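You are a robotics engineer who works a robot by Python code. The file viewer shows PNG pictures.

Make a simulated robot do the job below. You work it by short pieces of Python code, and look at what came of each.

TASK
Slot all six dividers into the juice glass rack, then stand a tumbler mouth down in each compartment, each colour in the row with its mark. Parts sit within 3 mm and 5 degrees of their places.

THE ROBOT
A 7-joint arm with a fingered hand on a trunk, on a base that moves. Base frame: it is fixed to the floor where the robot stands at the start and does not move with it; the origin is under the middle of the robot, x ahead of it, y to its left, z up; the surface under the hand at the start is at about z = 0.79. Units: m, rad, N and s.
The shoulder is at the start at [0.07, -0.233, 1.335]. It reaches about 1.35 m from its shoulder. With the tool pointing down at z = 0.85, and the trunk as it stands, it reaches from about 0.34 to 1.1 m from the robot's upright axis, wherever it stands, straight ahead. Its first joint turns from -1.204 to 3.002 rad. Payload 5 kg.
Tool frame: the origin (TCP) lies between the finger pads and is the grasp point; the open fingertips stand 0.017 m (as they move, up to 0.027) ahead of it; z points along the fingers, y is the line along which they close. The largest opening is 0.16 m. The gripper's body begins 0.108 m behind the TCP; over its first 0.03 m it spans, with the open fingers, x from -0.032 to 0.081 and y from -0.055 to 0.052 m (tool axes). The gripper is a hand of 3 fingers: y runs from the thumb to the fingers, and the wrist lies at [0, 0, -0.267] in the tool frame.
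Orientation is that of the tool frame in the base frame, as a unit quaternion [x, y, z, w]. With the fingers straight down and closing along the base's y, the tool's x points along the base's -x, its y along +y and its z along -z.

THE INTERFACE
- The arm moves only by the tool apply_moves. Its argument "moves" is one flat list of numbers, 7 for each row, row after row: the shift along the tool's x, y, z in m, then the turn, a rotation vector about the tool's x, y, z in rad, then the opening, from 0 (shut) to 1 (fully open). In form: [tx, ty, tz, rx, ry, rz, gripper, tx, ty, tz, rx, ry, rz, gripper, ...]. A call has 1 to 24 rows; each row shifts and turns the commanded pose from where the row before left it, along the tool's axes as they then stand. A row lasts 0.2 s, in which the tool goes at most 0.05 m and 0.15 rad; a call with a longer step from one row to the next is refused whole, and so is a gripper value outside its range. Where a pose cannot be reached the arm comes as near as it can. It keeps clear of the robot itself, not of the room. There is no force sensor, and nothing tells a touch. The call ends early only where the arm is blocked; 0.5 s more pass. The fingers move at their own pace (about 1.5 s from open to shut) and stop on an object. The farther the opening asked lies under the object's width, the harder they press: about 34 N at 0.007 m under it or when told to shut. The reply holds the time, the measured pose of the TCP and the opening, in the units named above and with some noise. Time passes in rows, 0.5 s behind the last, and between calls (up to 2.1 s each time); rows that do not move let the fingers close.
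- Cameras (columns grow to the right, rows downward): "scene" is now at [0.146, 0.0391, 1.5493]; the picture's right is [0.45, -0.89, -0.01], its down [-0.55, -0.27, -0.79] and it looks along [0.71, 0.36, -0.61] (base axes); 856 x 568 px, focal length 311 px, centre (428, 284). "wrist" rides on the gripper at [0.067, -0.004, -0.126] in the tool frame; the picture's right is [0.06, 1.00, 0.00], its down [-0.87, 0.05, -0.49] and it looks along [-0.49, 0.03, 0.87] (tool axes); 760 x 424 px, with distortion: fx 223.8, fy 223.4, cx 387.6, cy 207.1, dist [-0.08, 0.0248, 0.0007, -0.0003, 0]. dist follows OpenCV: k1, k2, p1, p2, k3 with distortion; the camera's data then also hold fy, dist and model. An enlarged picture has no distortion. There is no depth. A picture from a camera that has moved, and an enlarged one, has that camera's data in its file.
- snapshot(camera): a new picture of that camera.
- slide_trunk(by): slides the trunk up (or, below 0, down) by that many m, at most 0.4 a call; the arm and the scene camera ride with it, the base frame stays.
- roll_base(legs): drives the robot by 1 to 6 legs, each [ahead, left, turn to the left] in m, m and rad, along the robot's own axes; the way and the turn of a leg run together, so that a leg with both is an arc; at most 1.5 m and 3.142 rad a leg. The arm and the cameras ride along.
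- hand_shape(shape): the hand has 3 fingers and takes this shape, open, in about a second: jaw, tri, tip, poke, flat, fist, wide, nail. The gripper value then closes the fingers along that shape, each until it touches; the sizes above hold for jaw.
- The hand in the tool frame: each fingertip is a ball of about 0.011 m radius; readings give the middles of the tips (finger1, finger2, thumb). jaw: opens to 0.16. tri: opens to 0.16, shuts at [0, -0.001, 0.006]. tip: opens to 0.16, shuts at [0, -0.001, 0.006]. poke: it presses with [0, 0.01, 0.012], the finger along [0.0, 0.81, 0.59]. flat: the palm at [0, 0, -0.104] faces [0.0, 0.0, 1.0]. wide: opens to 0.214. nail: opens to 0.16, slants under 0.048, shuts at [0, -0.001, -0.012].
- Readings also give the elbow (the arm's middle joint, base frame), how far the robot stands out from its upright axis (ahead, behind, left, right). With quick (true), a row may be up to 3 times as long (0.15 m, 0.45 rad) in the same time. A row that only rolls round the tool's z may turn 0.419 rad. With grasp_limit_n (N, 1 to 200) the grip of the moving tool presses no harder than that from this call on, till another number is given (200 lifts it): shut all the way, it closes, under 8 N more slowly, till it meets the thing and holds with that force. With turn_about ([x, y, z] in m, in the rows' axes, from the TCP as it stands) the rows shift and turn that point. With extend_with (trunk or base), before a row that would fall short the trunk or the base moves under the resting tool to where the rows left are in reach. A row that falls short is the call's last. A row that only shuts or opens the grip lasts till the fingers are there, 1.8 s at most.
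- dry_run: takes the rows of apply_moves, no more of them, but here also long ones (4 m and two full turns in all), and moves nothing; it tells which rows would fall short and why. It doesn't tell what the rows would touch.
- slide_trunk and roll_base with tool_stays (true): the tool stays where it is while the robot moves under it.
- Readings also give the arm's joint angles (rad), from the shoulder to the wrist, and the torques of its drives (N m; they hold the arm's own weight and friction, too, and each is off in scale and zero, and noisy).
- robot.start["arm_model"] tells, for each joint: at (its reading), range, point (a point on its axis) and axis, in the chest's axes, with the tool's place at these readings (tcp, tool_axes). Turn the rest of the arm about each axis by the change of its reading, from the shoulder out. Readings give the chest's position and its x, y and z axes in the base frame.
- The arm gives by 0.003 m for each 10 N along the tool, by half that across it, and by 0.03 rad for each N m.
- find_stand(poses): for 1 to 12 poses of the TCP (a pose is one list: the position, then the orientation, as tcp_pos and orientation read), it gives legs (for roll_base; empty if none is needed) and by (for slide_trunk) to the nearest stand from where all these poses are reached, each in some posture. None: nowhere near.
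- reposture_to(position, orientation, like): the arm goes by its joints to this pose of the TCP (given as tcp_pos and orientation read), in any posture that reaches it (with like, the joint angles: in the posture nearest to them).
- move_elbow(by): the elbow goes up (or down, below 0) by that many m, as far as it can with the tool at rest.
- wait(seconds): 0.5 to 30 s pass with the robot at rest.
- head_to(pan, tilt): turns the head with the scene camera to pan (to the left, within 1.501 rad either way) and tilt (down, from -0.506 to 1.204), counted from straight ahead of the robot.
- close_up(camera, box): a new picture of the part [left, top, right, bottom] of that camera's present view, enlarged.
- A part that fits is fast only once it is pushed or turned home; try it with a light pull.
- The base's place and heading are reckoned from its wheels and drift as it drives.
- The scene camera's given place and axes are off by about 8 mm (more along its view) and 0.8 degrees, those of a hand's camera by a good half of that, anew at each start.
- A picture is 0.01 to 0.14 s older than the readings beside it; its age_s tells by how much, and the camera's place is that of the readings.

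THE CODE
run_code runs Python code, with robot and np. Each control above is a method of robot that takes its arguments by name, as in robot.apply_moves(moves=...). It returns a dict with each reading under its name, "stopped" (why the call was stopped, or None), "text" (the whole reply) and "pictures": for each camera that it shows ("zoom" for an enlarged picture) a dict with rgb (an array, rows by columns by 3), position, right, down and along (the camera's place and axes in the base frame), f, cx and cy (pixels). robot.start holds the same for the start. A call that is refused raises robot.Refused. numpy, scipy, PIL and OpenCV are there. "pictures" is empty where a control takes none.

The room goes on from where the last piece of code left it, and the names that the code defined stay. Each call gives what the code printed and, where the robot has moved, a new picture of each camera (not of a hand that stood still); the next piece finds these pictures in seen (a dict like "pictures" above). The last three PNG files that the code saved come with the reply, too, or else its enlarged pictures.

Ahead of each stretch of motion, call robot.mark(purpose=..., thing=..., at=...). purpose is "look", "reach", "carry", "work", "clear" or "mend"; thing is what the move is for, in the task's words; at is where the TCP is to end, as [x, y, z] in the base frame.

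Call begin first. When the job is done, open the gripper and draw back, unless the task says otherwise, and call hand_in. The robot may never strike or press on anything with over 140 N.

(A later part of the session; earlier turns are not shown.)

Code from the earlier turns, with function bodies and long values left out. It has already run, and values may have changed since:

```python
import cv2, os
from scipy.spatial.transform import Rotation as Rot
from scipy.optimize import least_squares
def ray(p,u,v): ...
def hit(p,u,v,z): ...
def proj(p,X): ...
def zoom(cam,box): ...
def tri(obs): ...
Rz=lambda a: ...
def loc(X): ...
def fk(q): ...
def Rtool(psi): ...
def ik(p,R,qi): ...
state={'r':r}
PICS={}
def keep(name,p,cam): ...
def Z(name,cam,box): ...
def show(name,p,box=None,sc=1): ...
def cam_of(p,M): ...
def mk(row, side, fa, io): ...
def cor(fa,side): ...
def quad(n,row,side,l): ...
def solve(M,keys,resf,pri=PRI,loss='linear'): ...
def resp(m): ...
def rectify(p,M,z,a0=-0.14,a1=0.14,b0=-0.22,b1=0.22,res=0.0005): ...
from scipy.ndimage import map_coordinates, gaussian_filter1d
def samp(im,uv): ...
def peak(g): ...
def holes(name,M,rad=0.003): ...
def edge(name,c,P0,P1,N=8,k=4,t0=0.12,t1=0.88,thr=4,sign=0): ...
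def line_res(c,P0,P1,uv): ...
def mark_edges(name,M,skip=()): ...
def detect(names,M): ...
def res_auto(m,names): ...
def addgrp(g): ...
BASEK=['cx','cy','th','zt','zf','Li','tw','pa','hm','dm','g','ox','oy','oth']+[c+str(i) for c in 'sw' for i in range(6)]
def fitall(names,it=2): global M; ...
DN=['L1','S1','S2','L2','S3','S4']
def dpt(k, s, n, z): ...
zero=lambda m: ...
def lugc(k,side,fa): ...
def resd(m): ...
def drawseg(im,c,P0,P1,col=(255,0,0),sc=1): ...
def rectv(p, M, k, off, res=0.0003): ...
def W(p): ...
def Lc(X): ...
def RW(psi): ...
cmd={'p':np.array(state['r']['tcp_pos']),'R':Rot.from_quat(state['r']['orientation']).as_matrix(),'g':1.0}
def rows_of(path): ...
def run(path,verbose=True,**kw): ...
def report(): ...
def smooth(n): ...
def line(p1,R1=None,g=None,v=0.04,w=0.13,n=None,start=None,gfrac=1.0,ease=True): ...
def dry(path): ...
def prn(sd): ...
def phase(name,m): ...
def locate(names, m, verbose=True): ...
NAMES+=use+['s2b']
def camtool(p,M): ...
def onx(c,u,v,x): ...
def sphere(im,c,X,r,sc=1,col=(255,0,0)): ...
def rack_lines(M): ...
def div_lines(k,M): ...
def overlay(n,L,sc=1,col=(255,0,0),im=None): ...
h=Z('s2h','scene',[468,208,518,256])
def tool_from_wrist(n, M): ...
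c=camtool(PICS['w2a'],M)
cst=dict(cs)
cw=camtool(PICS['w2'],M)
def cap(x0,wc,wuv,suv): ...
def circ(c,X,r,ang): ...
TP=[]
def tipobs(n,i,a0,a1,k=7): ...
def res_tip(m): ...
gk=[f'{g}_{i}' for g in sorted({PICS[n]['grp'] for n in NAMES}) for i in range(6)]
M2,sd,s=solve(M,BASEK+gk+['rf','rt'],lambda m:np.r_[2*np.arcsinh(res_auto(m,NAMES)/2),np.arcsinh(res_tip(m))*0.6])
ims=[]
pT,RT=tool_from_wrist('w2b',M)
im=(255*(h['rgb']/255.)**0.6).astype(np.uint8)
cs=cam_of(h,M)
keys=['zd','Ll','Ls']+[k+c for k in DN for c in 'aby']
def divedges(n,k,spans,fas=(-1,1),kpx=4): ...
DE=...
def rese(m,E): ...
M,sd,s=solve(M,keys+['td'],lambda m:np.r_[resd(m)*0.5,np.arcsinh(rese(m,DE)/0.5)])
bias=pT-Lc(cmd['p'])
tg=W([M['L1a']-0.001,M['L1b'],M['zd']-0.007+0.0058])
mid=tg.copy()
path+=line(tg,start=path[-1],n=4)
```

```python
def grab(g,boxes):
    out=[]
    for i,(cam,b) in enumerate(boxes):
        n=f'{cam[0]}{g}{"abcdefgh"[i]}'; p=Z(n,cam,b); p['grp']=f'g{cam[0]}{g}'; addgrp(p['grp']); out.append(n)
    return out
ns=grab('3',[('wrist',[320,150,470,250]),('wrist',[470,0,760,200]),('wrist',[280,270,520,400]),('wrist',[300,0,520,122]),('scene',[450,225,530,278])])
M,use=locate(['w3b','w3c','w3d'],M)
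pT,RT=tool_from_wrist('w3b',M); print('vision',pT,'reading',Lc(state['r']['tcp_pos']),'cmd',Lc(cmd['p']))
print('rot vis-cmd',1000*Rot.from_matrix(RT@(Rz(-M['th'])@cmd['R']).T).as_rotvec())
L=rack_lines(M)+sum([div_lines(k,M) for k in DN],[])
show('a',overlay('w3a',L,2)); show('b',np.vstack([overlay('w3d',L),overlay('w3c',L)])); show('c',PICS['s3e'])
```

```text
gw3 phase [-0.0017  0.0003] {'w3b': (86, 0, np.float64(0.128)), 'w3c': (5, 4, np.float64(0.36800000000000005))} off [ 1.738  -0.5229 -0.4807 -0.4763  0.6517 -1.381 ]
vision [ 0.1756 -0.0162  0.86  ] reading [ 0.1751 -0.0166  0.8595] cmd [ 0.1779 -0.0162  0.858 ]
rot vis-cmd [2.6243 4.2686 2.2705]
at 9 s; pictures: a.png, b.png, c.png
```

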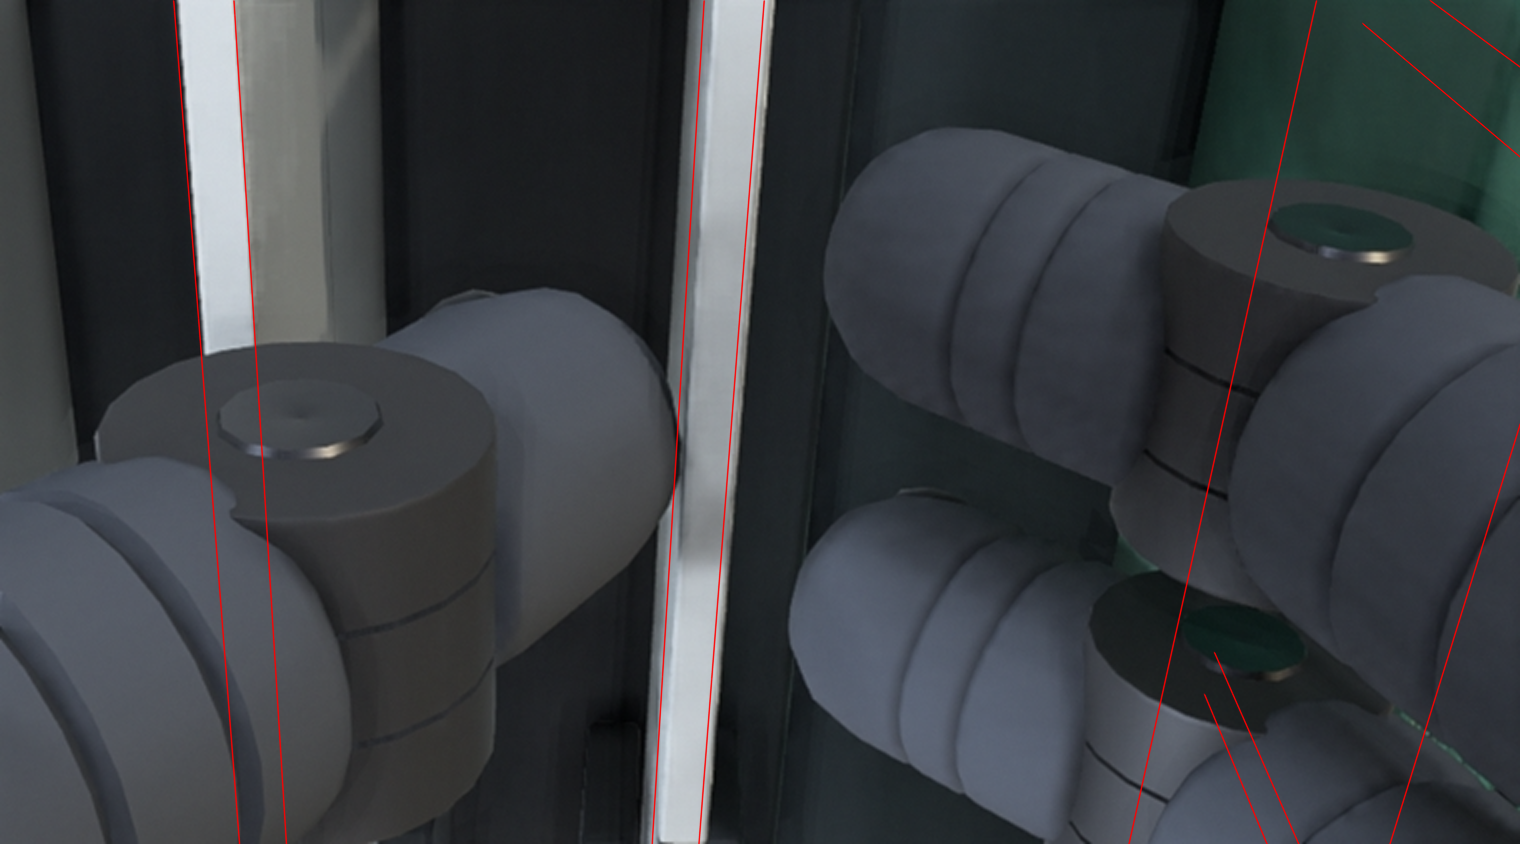

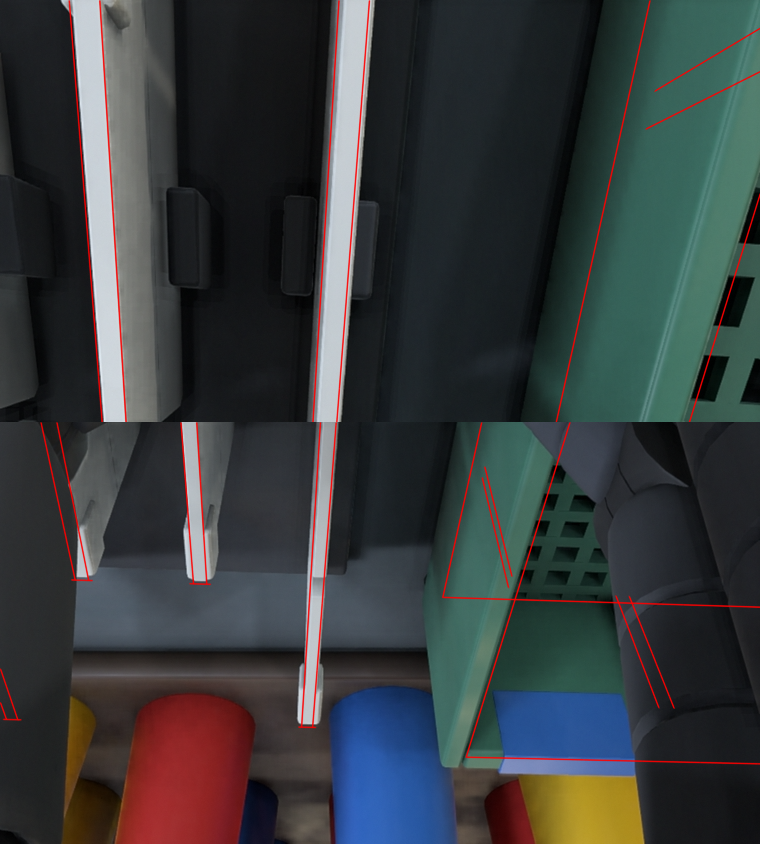

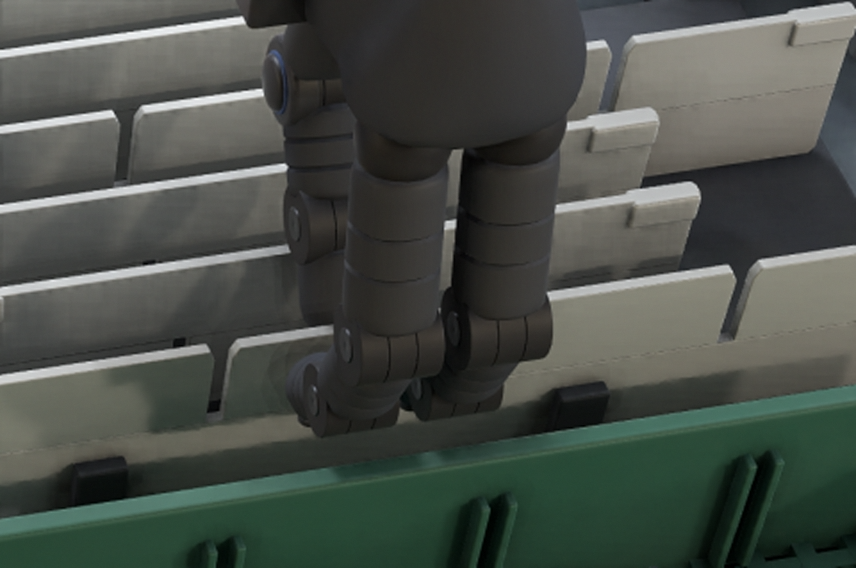

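```python
def Wd(d): return Rz(M['th'])@np.array(d,float)
path=line(cmd['p']+Wd([0.003,0,-0.002]),g=0.005/0.16,n=1)
path+=[(path[-1][0],path[-1][1],0.0)]
r=run(path)
ns=grab('4',[('wrist',[320,150,470,250]),('wrist',[470,0,760,200]),('wrist',[280,270,520,400]),('wrist',[300,0,520,122])])
M,use=locate(['w4b','w4c','w4d'],M)
def where(n):
    pT,RT=tool_from_wrist(n,M); print('vision',pT,'reading',Lc(state['r']['tcp_pos']),'cmd',Lc(cmd['p']),'rot vis-cmd',np.round(1000*Rot.from_matrix(RT@(Rz(-M['th'])@cmd['R']).T).as_rotvec(),1)); return pT,RT
pT,RT=where('w4b')
L=rack_lines(M)+sum([div_lines(k,M) for k in DN],[])
show('a',overlay('w4a',L,2)); show('b',np.vstack([overlay('w4d',L),overlay('w4c',L)]))
```

```text
t 10.5 tcp(rack) [ 0.1785 -0.0149  0.8582] meas-cmd mm [-2.4  1.3  2.2] rot mrad [4.4 0.7 2.7] w 0.0046 
  tips [[0.0151, 0.0097, 0.0049], [-0.0148, 0.0097, 0.0048], [0.0007, -0.011, 0.0022]] 
  q [1.801, 0.759, -2.185, 1.756, -1.096, 0.082, -0.606] tau [36.42, -5.65, 15.24, -1.75, -0.01, -0.03, -0.65] chest [0.0679, 0.2341, 1.3362]
gw4 phase [-0.      0.0009] {'w4b': (84, 0, np.float64(0.12)), 'w4c': (2, 4, np.float64(0.36000000000000004))} off [ 0.0878 -0.8686  0.2761 -2.4886 -0.9812 -1.7923]
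vision [ 0.1787 -0.0154  0.8583] reading [ 0.1785 -0.0149  0.8582] cmd [ 0.1809 -0.0162  0.856 ] rot vis-cmd [3.  3.8 1.9]
at 11 s; pictures: scene, wrist, a.png, b.png
```

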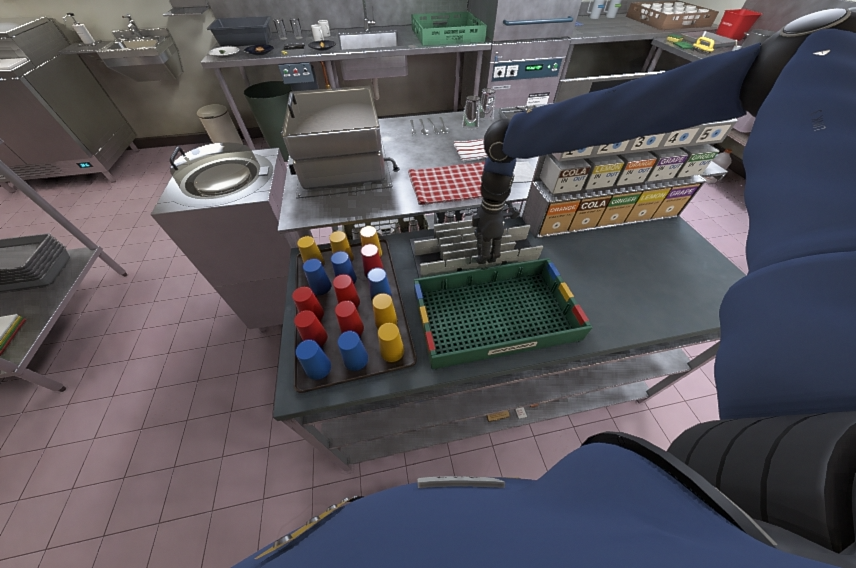

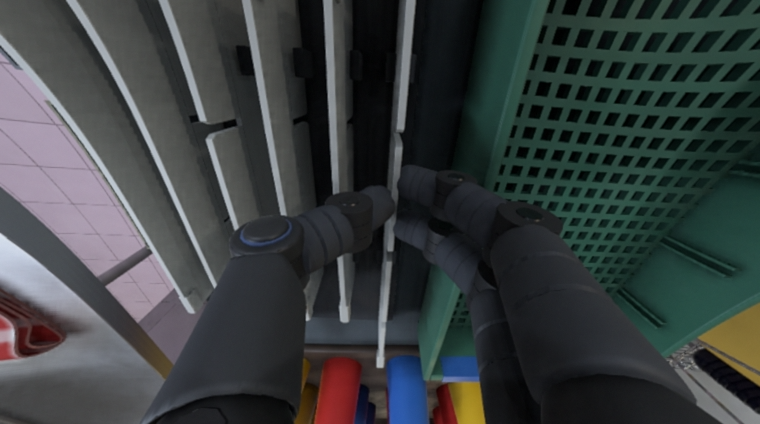

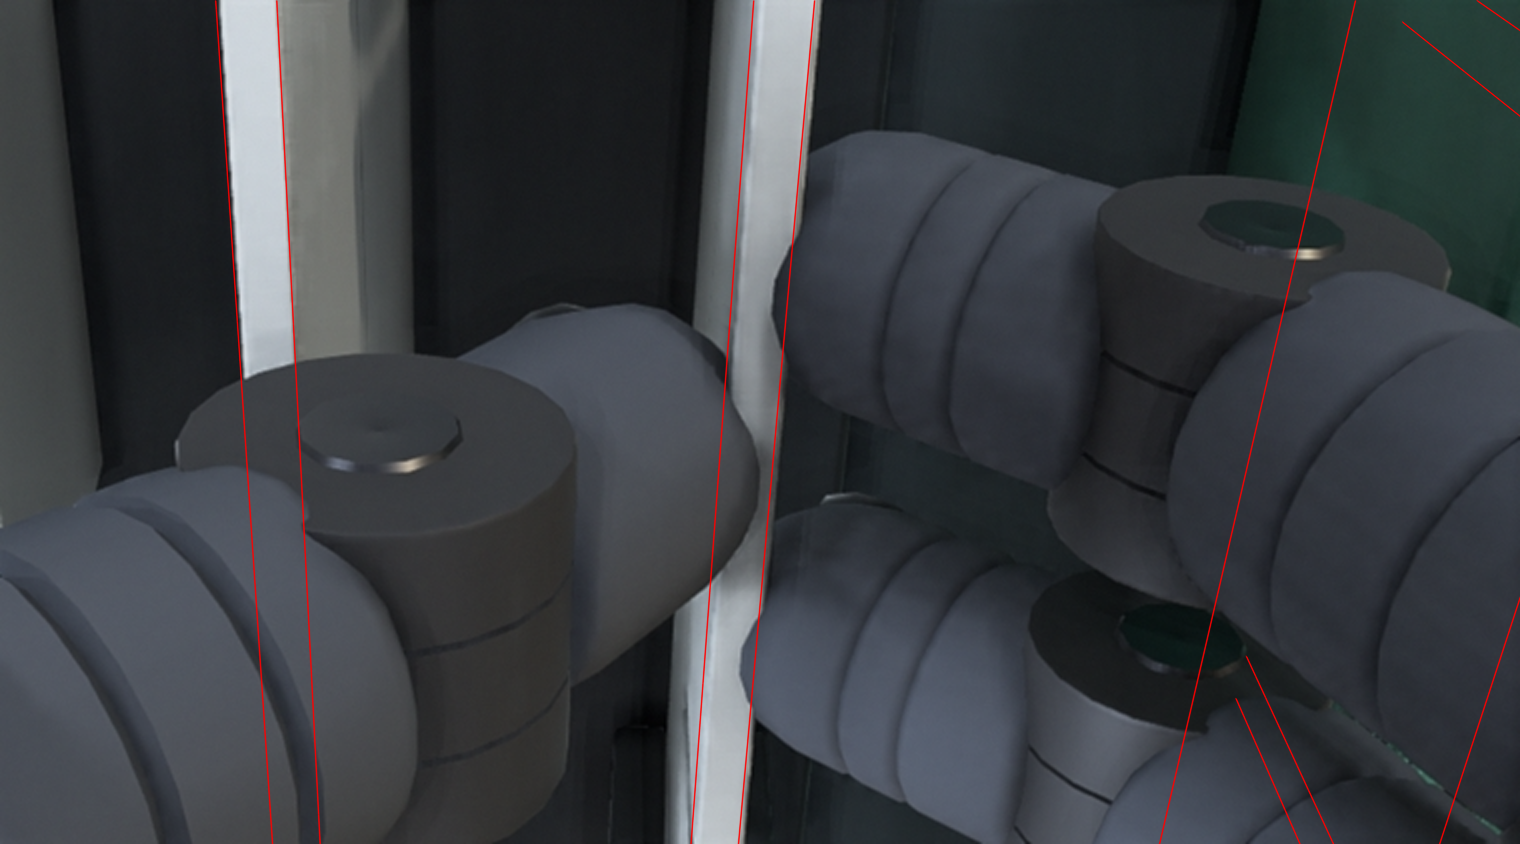

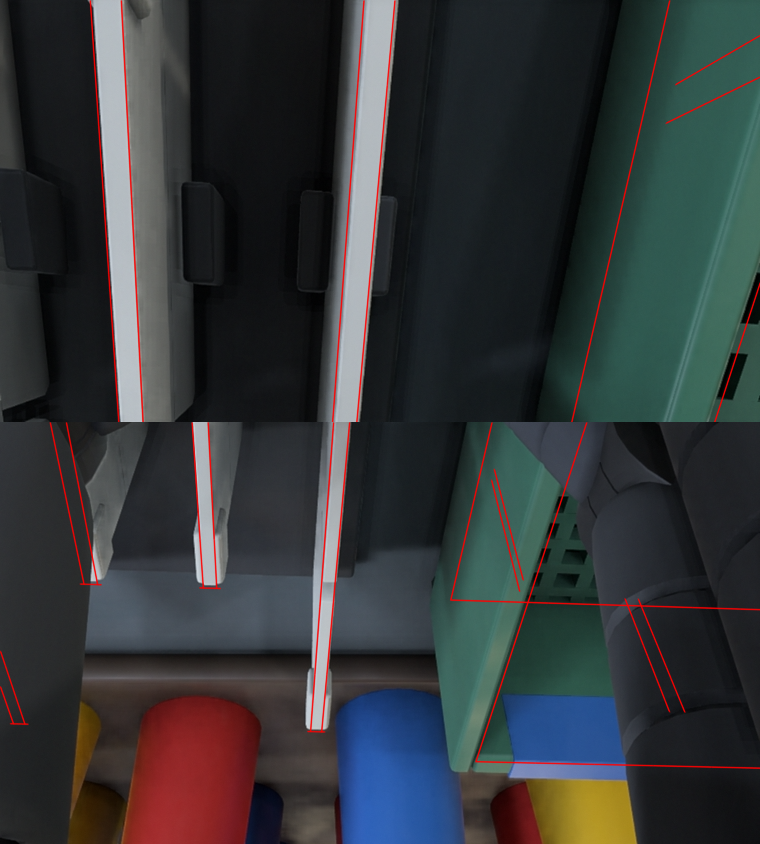

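```python
r=run([(cmd['p'],cmd['R'],0.0)],grasp_limit_n=15)
ns=grab('5',[('wrist',[320,150,470,250]),('wrist',[470,0,760,200]),('wrist',[280,270,520,400]),('wrist',[300,0,520,122])])
M,use=locate(['w5b','w5c','w5d'],M)
pT,RT=where('w5b')
show('a',overlay('w5a',L,2))
```

```text
t 11.2 tcp(rack) [ 0.1785 -0.0148  0.8586] meas-cmd mm [-2.4  1.4  2.6] rot mrad [4.4 0.7 2.7] w 0.0035 
  tips [[0.0151, 0.0097, 0.0049], [-0.0148, 0.0097, 0.0048], [0.0001, -0.0113, 0.0032]] 
  q [1.801, 0.759, -2.185, 1.756, -1.096, 0.082, -0.606] tau [36.19, -5.03, 14.81, -2.2, 0.17, -0.21, -0.67] chest [0.0677, 0.2341, 1.3362]
gw5 phase [-0.      0.0008] {'w5b': (85, 0, np.float64(0.12)), 'w5c': (2, 4, np.float64(0.36000000000000004))} off [ 0.0534 -0.8021  0.1866 -2.5003 -0.8672 -1.7897]
vision [ 0.1788 -0.0153  0.8587] reading [ 0.1785 -0.0148  0.8586] cmd [ 0.1809 -0.0162  0.856 ] rot vis-cmd [3.  3.7 2. ]
at 11 s; pictures: scene, wrist, a.png
```

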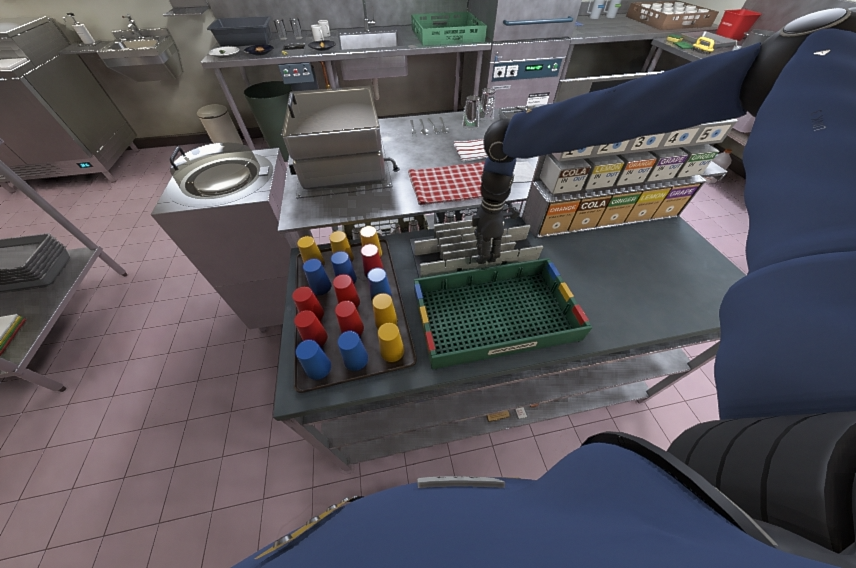

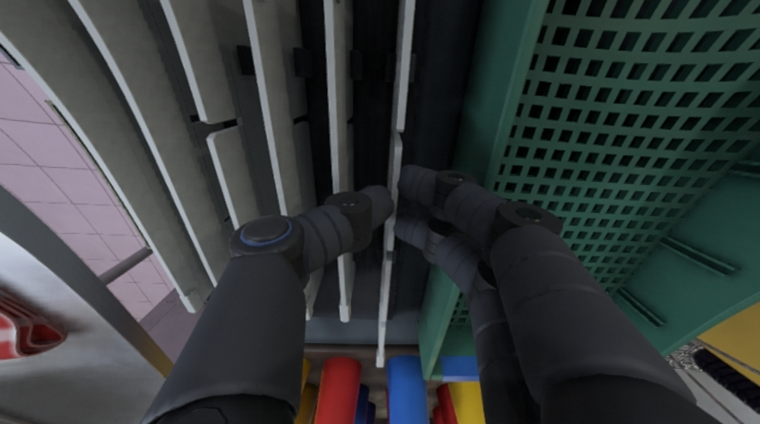

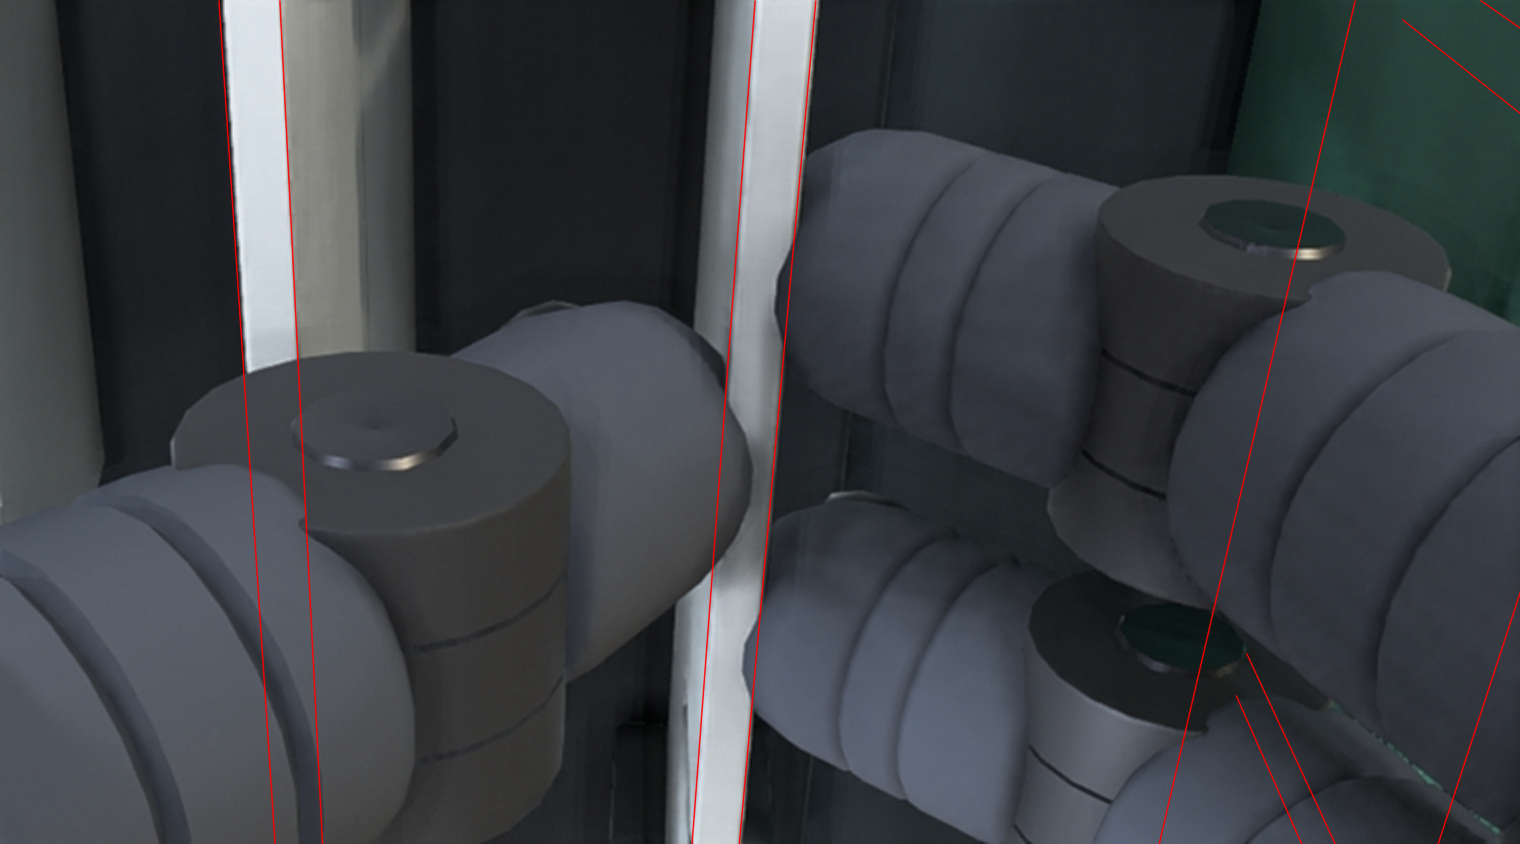

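```python
robot.mark(purpose='carry',thing='first long divider',at=[float(x) for x in W([-0.04,0,0.858])])
r=run(line(cmd['p']+[0,0,0.017],n=3))
ns=grab('6',[('wrist',[320,150,470,250]),('wrist',[470,0,760,200]),('wrist',[280,270,520,400]),('wrist',[300,0,520,122]),('scene',[408,215,551,310])])
M,use=locate(['w6b','w6c','w6d'],M)
pT,RT=where('w6b')
show('a',overlay('w6a',L,2)); show('b',PICS['s6e'])
```

```text
t 12.2 tcp(rack) [ 0.1793 -0.014   0.8746] meas-cmd mm [-1.6  2.2  1.6] rot mrad [4.4 0.7 2.7] w 0.0029 
  tips [[0.0146, 0.0094, 0.0056], [-0.0152, 0.0107, 0.0064], [0.0002, -0.011, 0.0048]] 
  q [1.82, 0.763, -2.176, 1.763, -1.115, 0.094, -0.606] tau [36.08, -6.58, 15.27, -2.42, -0.01, 0.07, -0.71] chest [0.0677, 0.2341, 1.3362]
gw6 phase [-0.001   0.0006] {'w6b': (97, 0, np.float64(0.12)), 'w6c': (2, 4, np.float64(0.45599999999999996))} off [ 0.4921 -0.717  -0.8571 -0.2515 -0.1303 -0.7862]
vision [ 0.1806 -0.0153  0.8749] reading [ 0.1793 -0.014   0.8746] cmd [ 0.1809 -0.0162  0.873 ] rot vis-cmd [3.7 2.7 2. ]
at 12 s; pictures: scene, wrist, a.png, b.png
```

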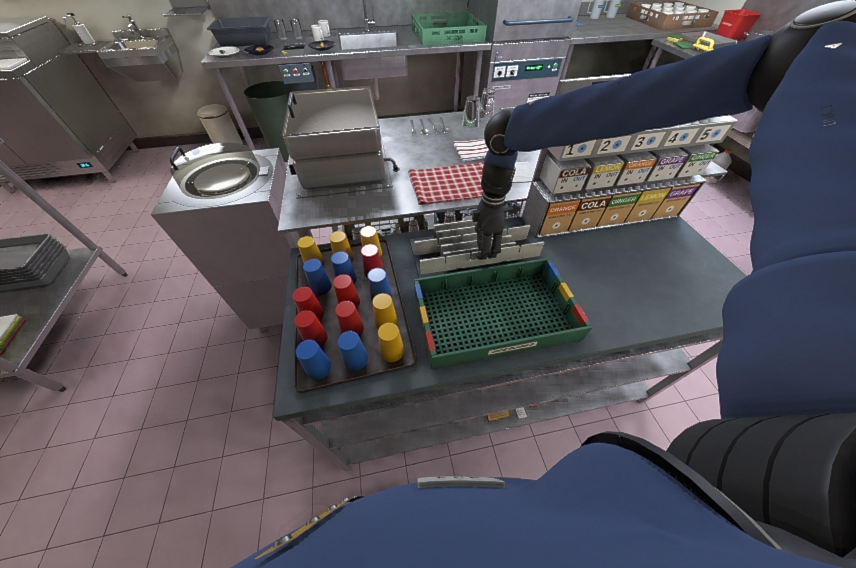

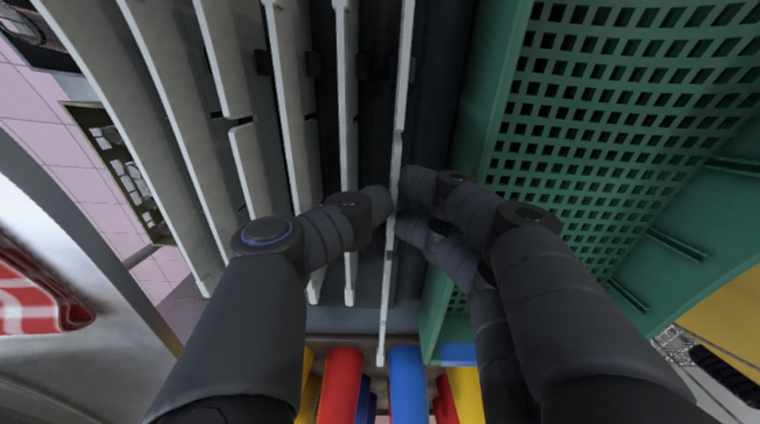

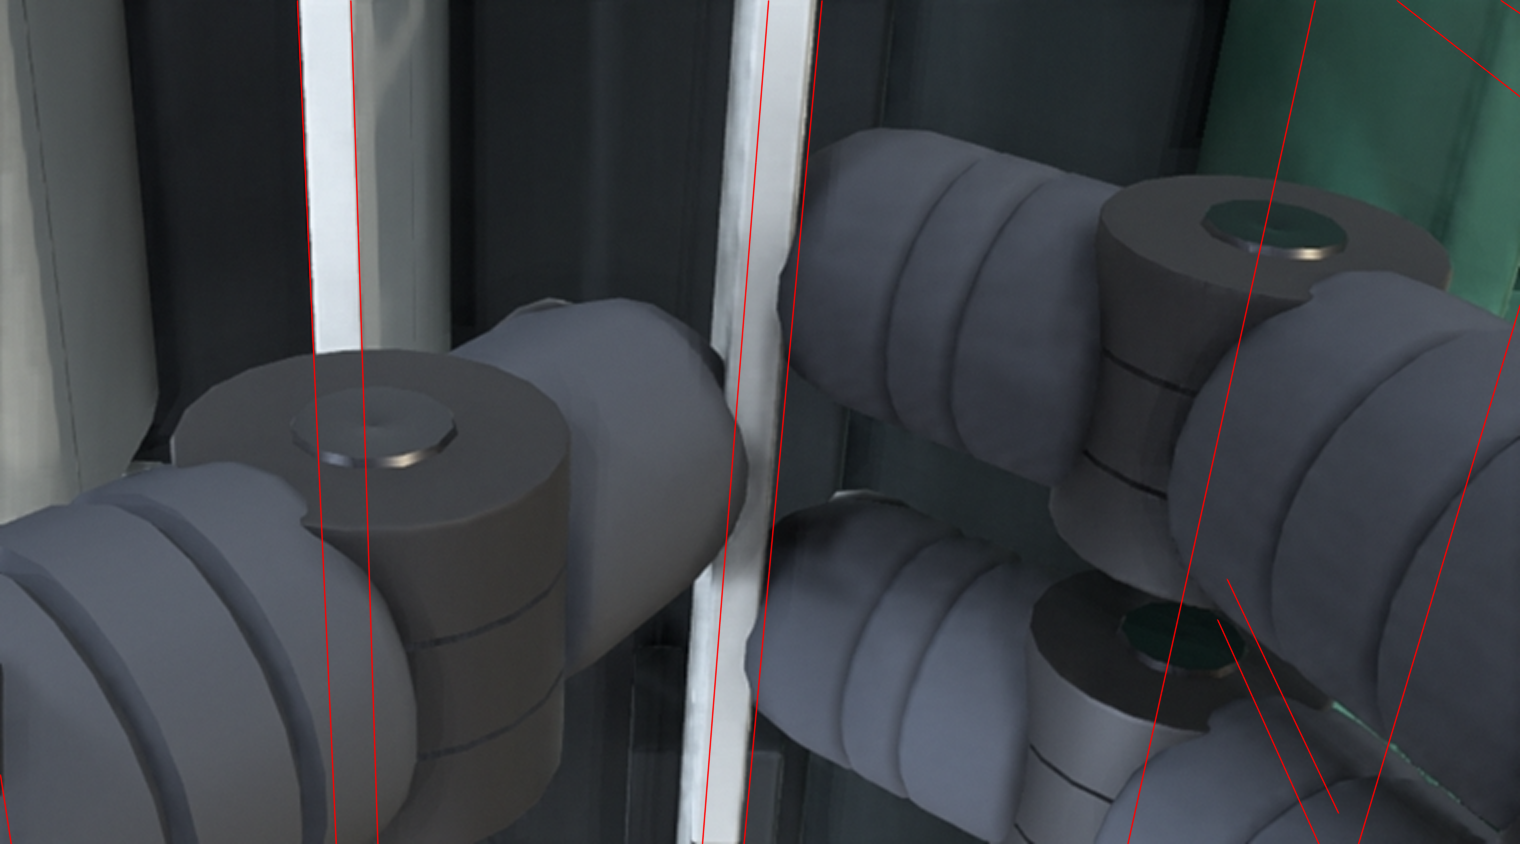

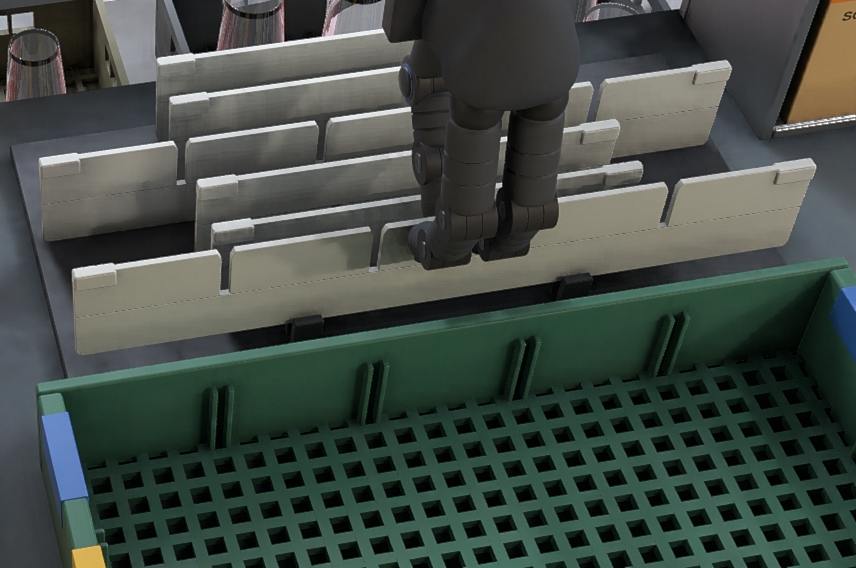

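```python
def via(pts,R1=None,g=None,rad=0.03,v=0.04,w=0.14,rspan=(0,1),gspan=(0,1),n=None):
    # polyline with rounded corners from the commanded pose; turn and opening run over parts of the way
    P=[cmd['p']]+[np.array(p,float) for p in pts]; D=[P[0]]
    rads=rad if np.ndim(rad) else [rad]*len(P)
    for i in range(1,len(P)-1):
        a,b,c=P[i-1],P[i],P[i+1]; la,lc=np.linalg.norm(b-a),np.linalg.norm(c-b)
        ra=min(rads[i-1],la*(0.95 if i==1 else 0.5)); rc=min(rads[i-1],lc*(0.95 if i==len(P)-2 else 0.5))
        p0=b+(a-b)/la*ra; p1=b+(c-b)/lc*rc
        for t in np.linspace(0,1,12): D.append((1-t)**2*p0+2*t*(1-t)*b+t*t*p1)
    D.append(P[-1]); D=np.array(D); S=np.r_[0,np.cumsum(np.linalg.norm(np.diff(D,axis=0),axis=1))]
    R0,g0=cmd['R'],cmd['g']; R1=R0 if R1 is None else R1; g=g0 if g is None else g
    rv=Rot.from_matrix(R1@R0.T).as_rotvec()
    n=n or max(2,int(np.ceil(1.33*S[-1]/v)))
    while True:
        ss=smooth(n); out=[]
        for s in ss:
            p=np.array([np.interp(s*S[-1],S,D[:,k]) for k in range(3)])
            fr=np.clip((s-rspan[0])/(rspan[1]-rspan[0]),0,1); fg=np.clip((s-gspan[0])/(gspan[1]-gspan[0]),0,1)
            out.append((p,Rot.from_rotvec(rv*fr).as_matrix()@R0,g0+(g-g0)*fg))
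        rows=np.array(rows_of(out))
        if np.linalg.norm(rows[:,:3],axis=1).max()<=min(v*1.05,0.0495) and np.linalg.norm(rows[:,3:6],axis=1).max()<=w: return out
        n+=1
p0=cmd['p'].copy(); top=0.952
path=via([np.r_[p0[:2],top],W([-0.039,-0.001,top]),W([-0.039,-0.001,0.926])],rad=[0.025,0.02],v=0.035)
print(len(path)); r=run(path)
ns=grab('7',[('wrist',[320,150,470,250]),('wrist',[420,0,700,160]),('wrist',[310,270,470,390]),('wrist',[100,0,380,160]),('scene',[410,262,600,388]),('scene',[410,280,500,360]),('scene',[525,255,615,335])])
show('a',PICS['w7c']); show('b',PICS['s7e']); show('c',PICS['s7g'])
```

```text
12
t 15.1 tcp(rack) [-0.0407  0.0008  0.9251] meas-cmd mm [-1.7  1.8 -0.9] rot mrad [3.3 2.3 2.7] w 0.0029 
  tips [[0.0146, 0.0094, 0.0056], [-0.0152, 0.0107, 0.0064], [0.0002, -0.011, 0.0048]] 
  q [1.937, 0.97, -2.171, 2.318, -1.22, -0.045, -0.293] tau [27.57, -9.03, 13.62, -0.24, -0.1, 0.09, -0.72] chest [0.0685, 0.2334, 1.3348]
at 15 s; pictures: scene, wrist, a.png, b.png, c.png
```

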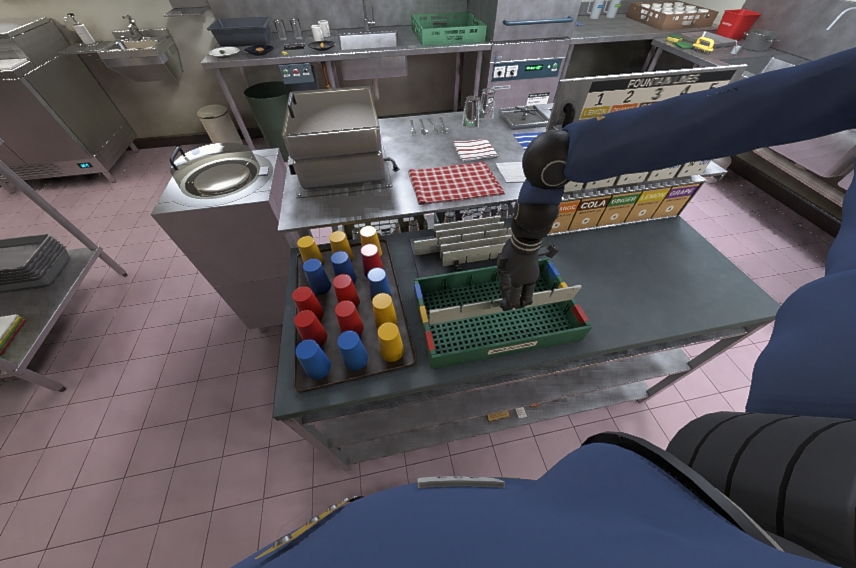

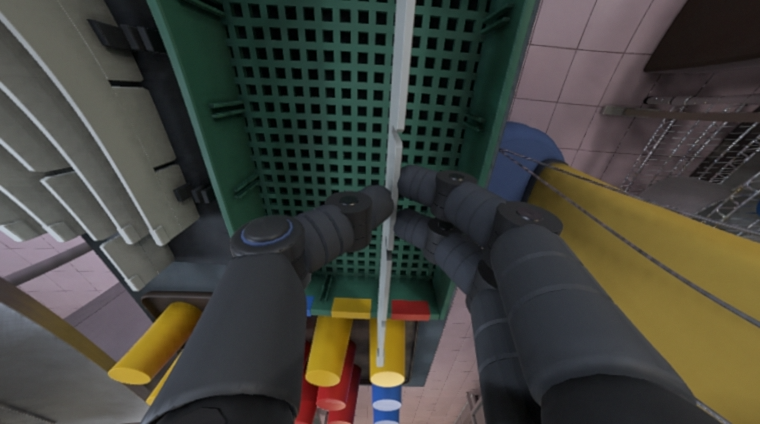

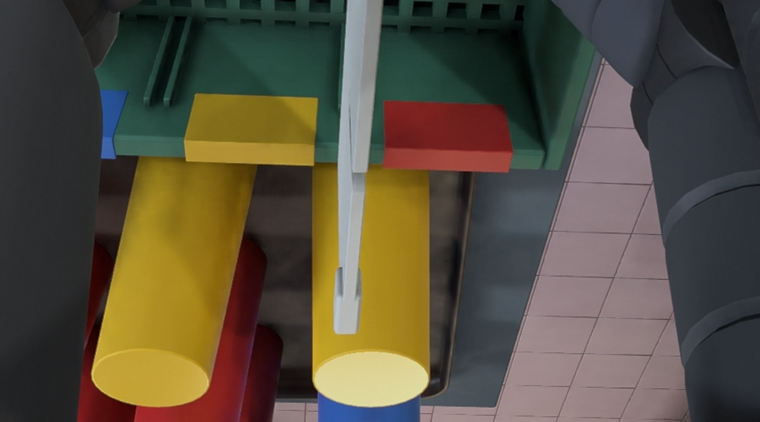

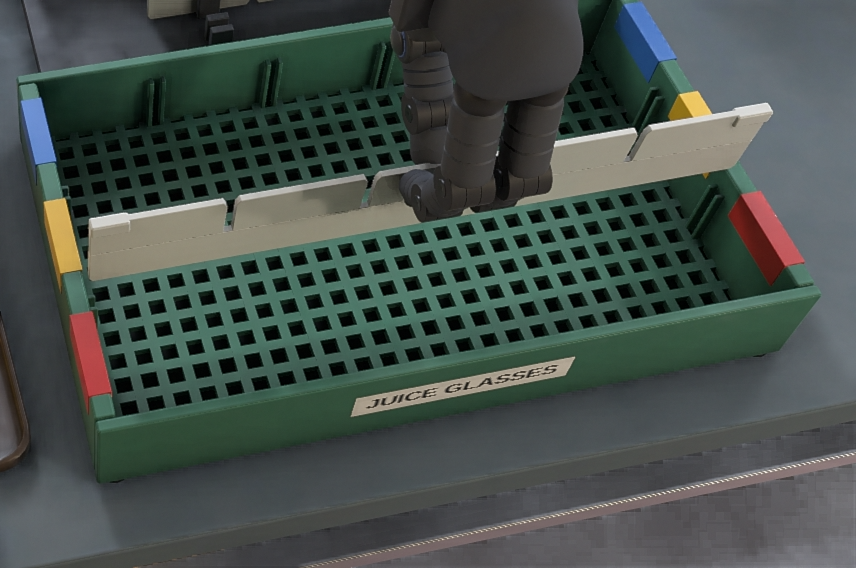

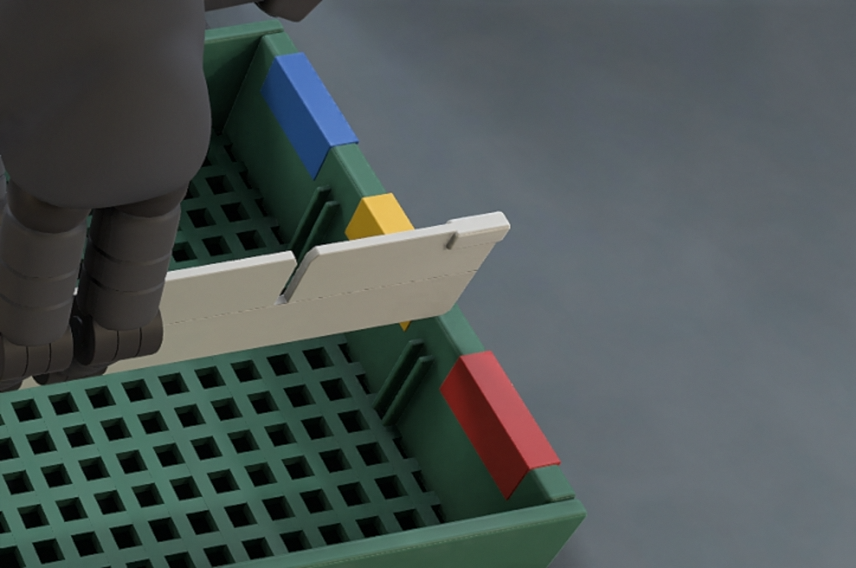

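```python
M,use=locate(['w7b','w7d','w7c'],M); M,use=locate(['s7e','s7f','s7g'],M)
pT,RT=where('w7b')
# plate frame: x along, y across, z up, origin at the middle of the top
HD=0.0600; TD=0.0019
def plate_edges(Lh,spans_top,spans_bot):
    E=[]
    for sy in(-1,1):
        for s0_,s1_ in spans_top: E.append(([s0_,sy*TD,0],[s1_,sy*TD,0],[0,0,1],[0,sy,0]))
        for s0_,s1_ in spans_bot: E.append(([s0_,sy*TD,-HD],[s1_,sy*TD,-HD],[0,0,-1],[0,sy,0]))
        for sx in(-1,1): E.append(([sx*Lh,sy*TD,-0.014],[sx*Lh,sy*TD,-HD+0.005],[sx,0,0],[0,sy,0]))
    for sx in(-1,1): E.append(([sx*Lh,-0.0018,0],[sx*Lh,0.0018,0],[sx,0,0],[0,0,1]))
    return [tuple(np.array(v,float) for v in e) for e in E]
spL=[(-0.175,-0.128),(-0.112,-0.048),(-0.032,0.032),(0.048,0.112),(0.128,0.175)]
EL=plate_edges(0.1985,spL,spL)
ES=plate_edges(0.1185,[(-0.095,-0.048),(-0.045,0.0),(0.0,0.045),(0.048,0.095)],[(-0.112,-0.048),(-0.032,0.032),(0.048,0.112)])
def finger_mask(n,pT,RT):
    p=PICS[n]; c=cam_of(p,M); H,Wd_=p['rgb'].shape[:2]; m=np.zeros((H,Wd_),np.uint8); tips=np.array(p['read']['fingertips'])
    S=[]
    for i,t in enumerate(tips):
        ch=[t,t+([0,-0.012,-0.0245] if i==2 else [0,0.0195,-0.019]),t+([0,-0.038,-0.056] if i==2 else [0,0.036,-0.058]),np.array([t[0],-0.045 if i==2 else 0.04,-0.11])]
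        for j,(A,B) in enumerate(zip(ch[:-1],ch[1:])):
            for s in np.linspace(0,1,6): S.append((A+(B-A)*s,0.013 if (j==0 and s<0.5) else 0.019))
    if p['cam']=='scene': S+=[(np.array([0,0,z]),0.06) for z in(-0.12,-0.16,-0.2,-0.25)]+[(np.array([0.07,0,-0.14]),0.03)]
    for X,r_ in S:
        X=pT+RT@X
        if (X-c['position'])@c['along']<r_*1.2: continue
        u=proj(c,circ(c,X,r_,np.linspace(0,360,24))); cv2.fillPoly(m,[np.clip(np.round(u),-2e4,2e4).astype(np.int32)],1)
    return m
def plate_obs(n,x,E,k,mask):
    p=PICS[n]; c=cam_of(p,M); R=Rot.from_rotvec(x[3:]).as_matrix(); t=x[:3]; H,Wd_=mask.shape; out=[]
    im=np.minimum(p['rgb'][...,0],p['rgb'][...,2]).astype(np.float32); cp=R.T@(c['position']-t)
    for A,B,n1,n2 in E:
        f1,f2=(cp-A)@n1>0,(cp-A)@n2>0
        if f1==f2: continue
        N=max(2,int(np.linalg.norm(B-A)/0.006)); uv=[]
        for s in np.linspace(0.1,0.9,N):
            Xl=A+(B-A)*s; X=t+R@Xl
            if (X-c['position'])@c['along']<0.03: continue
            u=proj(c,np.stack([X,X+R@(B-A)*0.01,X+R@(n1+n2)*0.0005])); d=u[1]-u[0]; d/=np.linalg.norm(d); nn=np.array([-d[1],d[0]])
            if nn@(u[2]-u[0])<0: nn=-nn
            u=u[0]; kk=int(np.ceil(k*c['f']/((X-c['position'])@c['along'])))+1
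            if not(kk+2<u[0]<Wd_-kk-3 and kk+2<u[1]<H-kk-3) or mask[int(u[1]),int(u[0])]: continue
            ss=np.arange(-kk-2,kk+2.01,0.25); q=u+ss[:,None,None]*nn+np.arange(-1,2)[None,:,None]*d
            pr=map_coordinates(im,[q[...,1],q[...,0]],order=1,mode='nearest').mean(1); g=-gaussian_filter1d(pr,3,order=1)*4
            # outermost strong falling edge that starts from a light grey
            gg=g[8:-8]; cand=[i for i in range(1,len(gg)-1) if gg[i]>=gg[i-1] and gg[i]>gg[i+1] and gg[i]>max(6,0.55*gg.max()) and pr[i]>75]
            if not cand: continue
            i=cand[-1]; i=i-1+(peak(gg[i-1:i+2]) or 1); uv.append(u+(-kk+i*0.25)*nn)
        if uv: out.append((n,A,B,np.array(uv)))
    return out
def plate_res(x,obs,cams):
    R=Rot.from_rotvec(x[3:]).as_matrix(); out=[]
    for n,A,B,uv in obs:
        c=cams[n]; P0,P1=x[:3]+R@A,x[:3]+R@B
        out.append(line_res(c,P0,P1,uv)*(((P0+P1)/2-c['position'])@c['along'])/c['f']*1000)
    return np.concatenate(out)
def fit_plate(names,x0,E,pT,RT,ks=(0.006,0.003,0.0015,0.001)):
    masks={n:finger_mask(n,pT,RT) for n in names}; cams={n:cam_of(PICS[n],M) for n in names}; x=np.array(x0,float)
    for k in ks:
        obs=sum([plate_obs(n,x,E,k,masks[n]) for n in names],[])
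        s=least_squares(lambda y:np.r_[plate_res(y,obs,cams),(y-x0)/[.02,.02,.02,.2,.2,.2]*0.2],x,loss='cauchy',f_scale=max(0.25,k*150),x_scale=0.001); x=s.x
    e=plate_res(x,obs,cams); sd=np.sqrt(np.diag(np.linalg.pinv(s.jac.T@s.jac)))*0.25
    print('plate n',len(e),'median|res| mm',np.median(np.abs(e)).round(2),'inl',(np.abs(e)<0.5).mean().round(2),'sd',sd*1000)
    return x,obs
def plate_lines(x,Lh):
    R=Rot.from_rotvec(x[3:]).as_matrix(); L=[]
    for sy in(-1,1):
        cs=[x[:3]+R@np.array([a,sy*TD,z]) for a,z in[(-Lh,0),(Lh,0),(Lh,-HD),(-Lh,-HD)]]; L+=[(cs[i],cs[(i+1)%4]) for i in range(4)]
    return L
def plate_report(x,Lh):
    R=Rot.from_rotvec(x[3:]).as_matrix()
    for nm,v in[('top mid',[0,0,0]),('bot +end',[Lh,0,-HD]),('bot -end',[-Lh,0,-HD])]: print(nm,x[:3]+R@np.array(v))
    print('up axis',R[:,2],'long axis',R[:,0])
def plate_show(n,x,obs,Lh,sc=1):
    im=overlay(n,plate_lines(x,Lh),sc)
    for nn,A,B,uv in obs:
        if nn==n:
            for u in uv: cv2.circle(im,tuple(int(round((v+.5)*sc-.5)) for v in u),2,(0,0,255),-1)
    return im
x0=np.r_[pT+[0,0,0.001],(Rot.from_rotvec([0,-0.06,0])*Rot.from_euler('z',90,degrees=True)).as_rotvec()]
x,obs=fit_plate(['w7a','w7b','w7c','w7d','s7e','s7f','s7g'],x0,EL,pT,RT); plate_report(x,0.1985)
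show('a',np.vstack([plate_show(n,x,obs,0.1985) for n in('w7b','w7a','w7c')])); show('b',np.vstack([plate_show(n,x,obs,0.1985) for n in('s7f','s7g')]))
```

```text
gw7 phase [-0.001   0.0005] {'w7b': (16, 0, np.float64(0.664)), 'w7d': (70, 0, np.float64(0.23199999999999998)), 'w7c': (0, 11, np.float64(0.21600000000000003))} off [ 0.8621 -0.1969  0.3604 -0.7325 -2.2658  2.1111]
gs7 phase [-0.0001 -0.0004] {'s7e': (186, 22, np.float64(0.248)), 's7f': (137, 12, np.float64(0.36000000000000004)), 's7g': (56, 11, np.float64(0.35200000000000004))} off [-0.2508 -0.3658  0.4018  0.8881 -0.1311  0.8168]
vision [-0.0402  0.0003  0.9271] reading [-0.0407  0.0008  0.9251] cmd [-0.039 -0.001  0.926] rot vis-cmd [1.4 1.6 2.7]
plate n 202 median|res| mm 0.07 inl 0.98 sd [0.0595 0.097  0.0945 0.9009 0.872  0.3591]
top mid [-0.0405 -0.0005  0.9269]
bot +end [-0.0373  0.1979  0.8668]
bot -end [-0.0377 -0.1991  0.8673]
up axis [-0.0502  0.0013  0.9987] long axis [ 0.001   1.     -0.0013]
at 15 s; pictures: a.png, b.png
```

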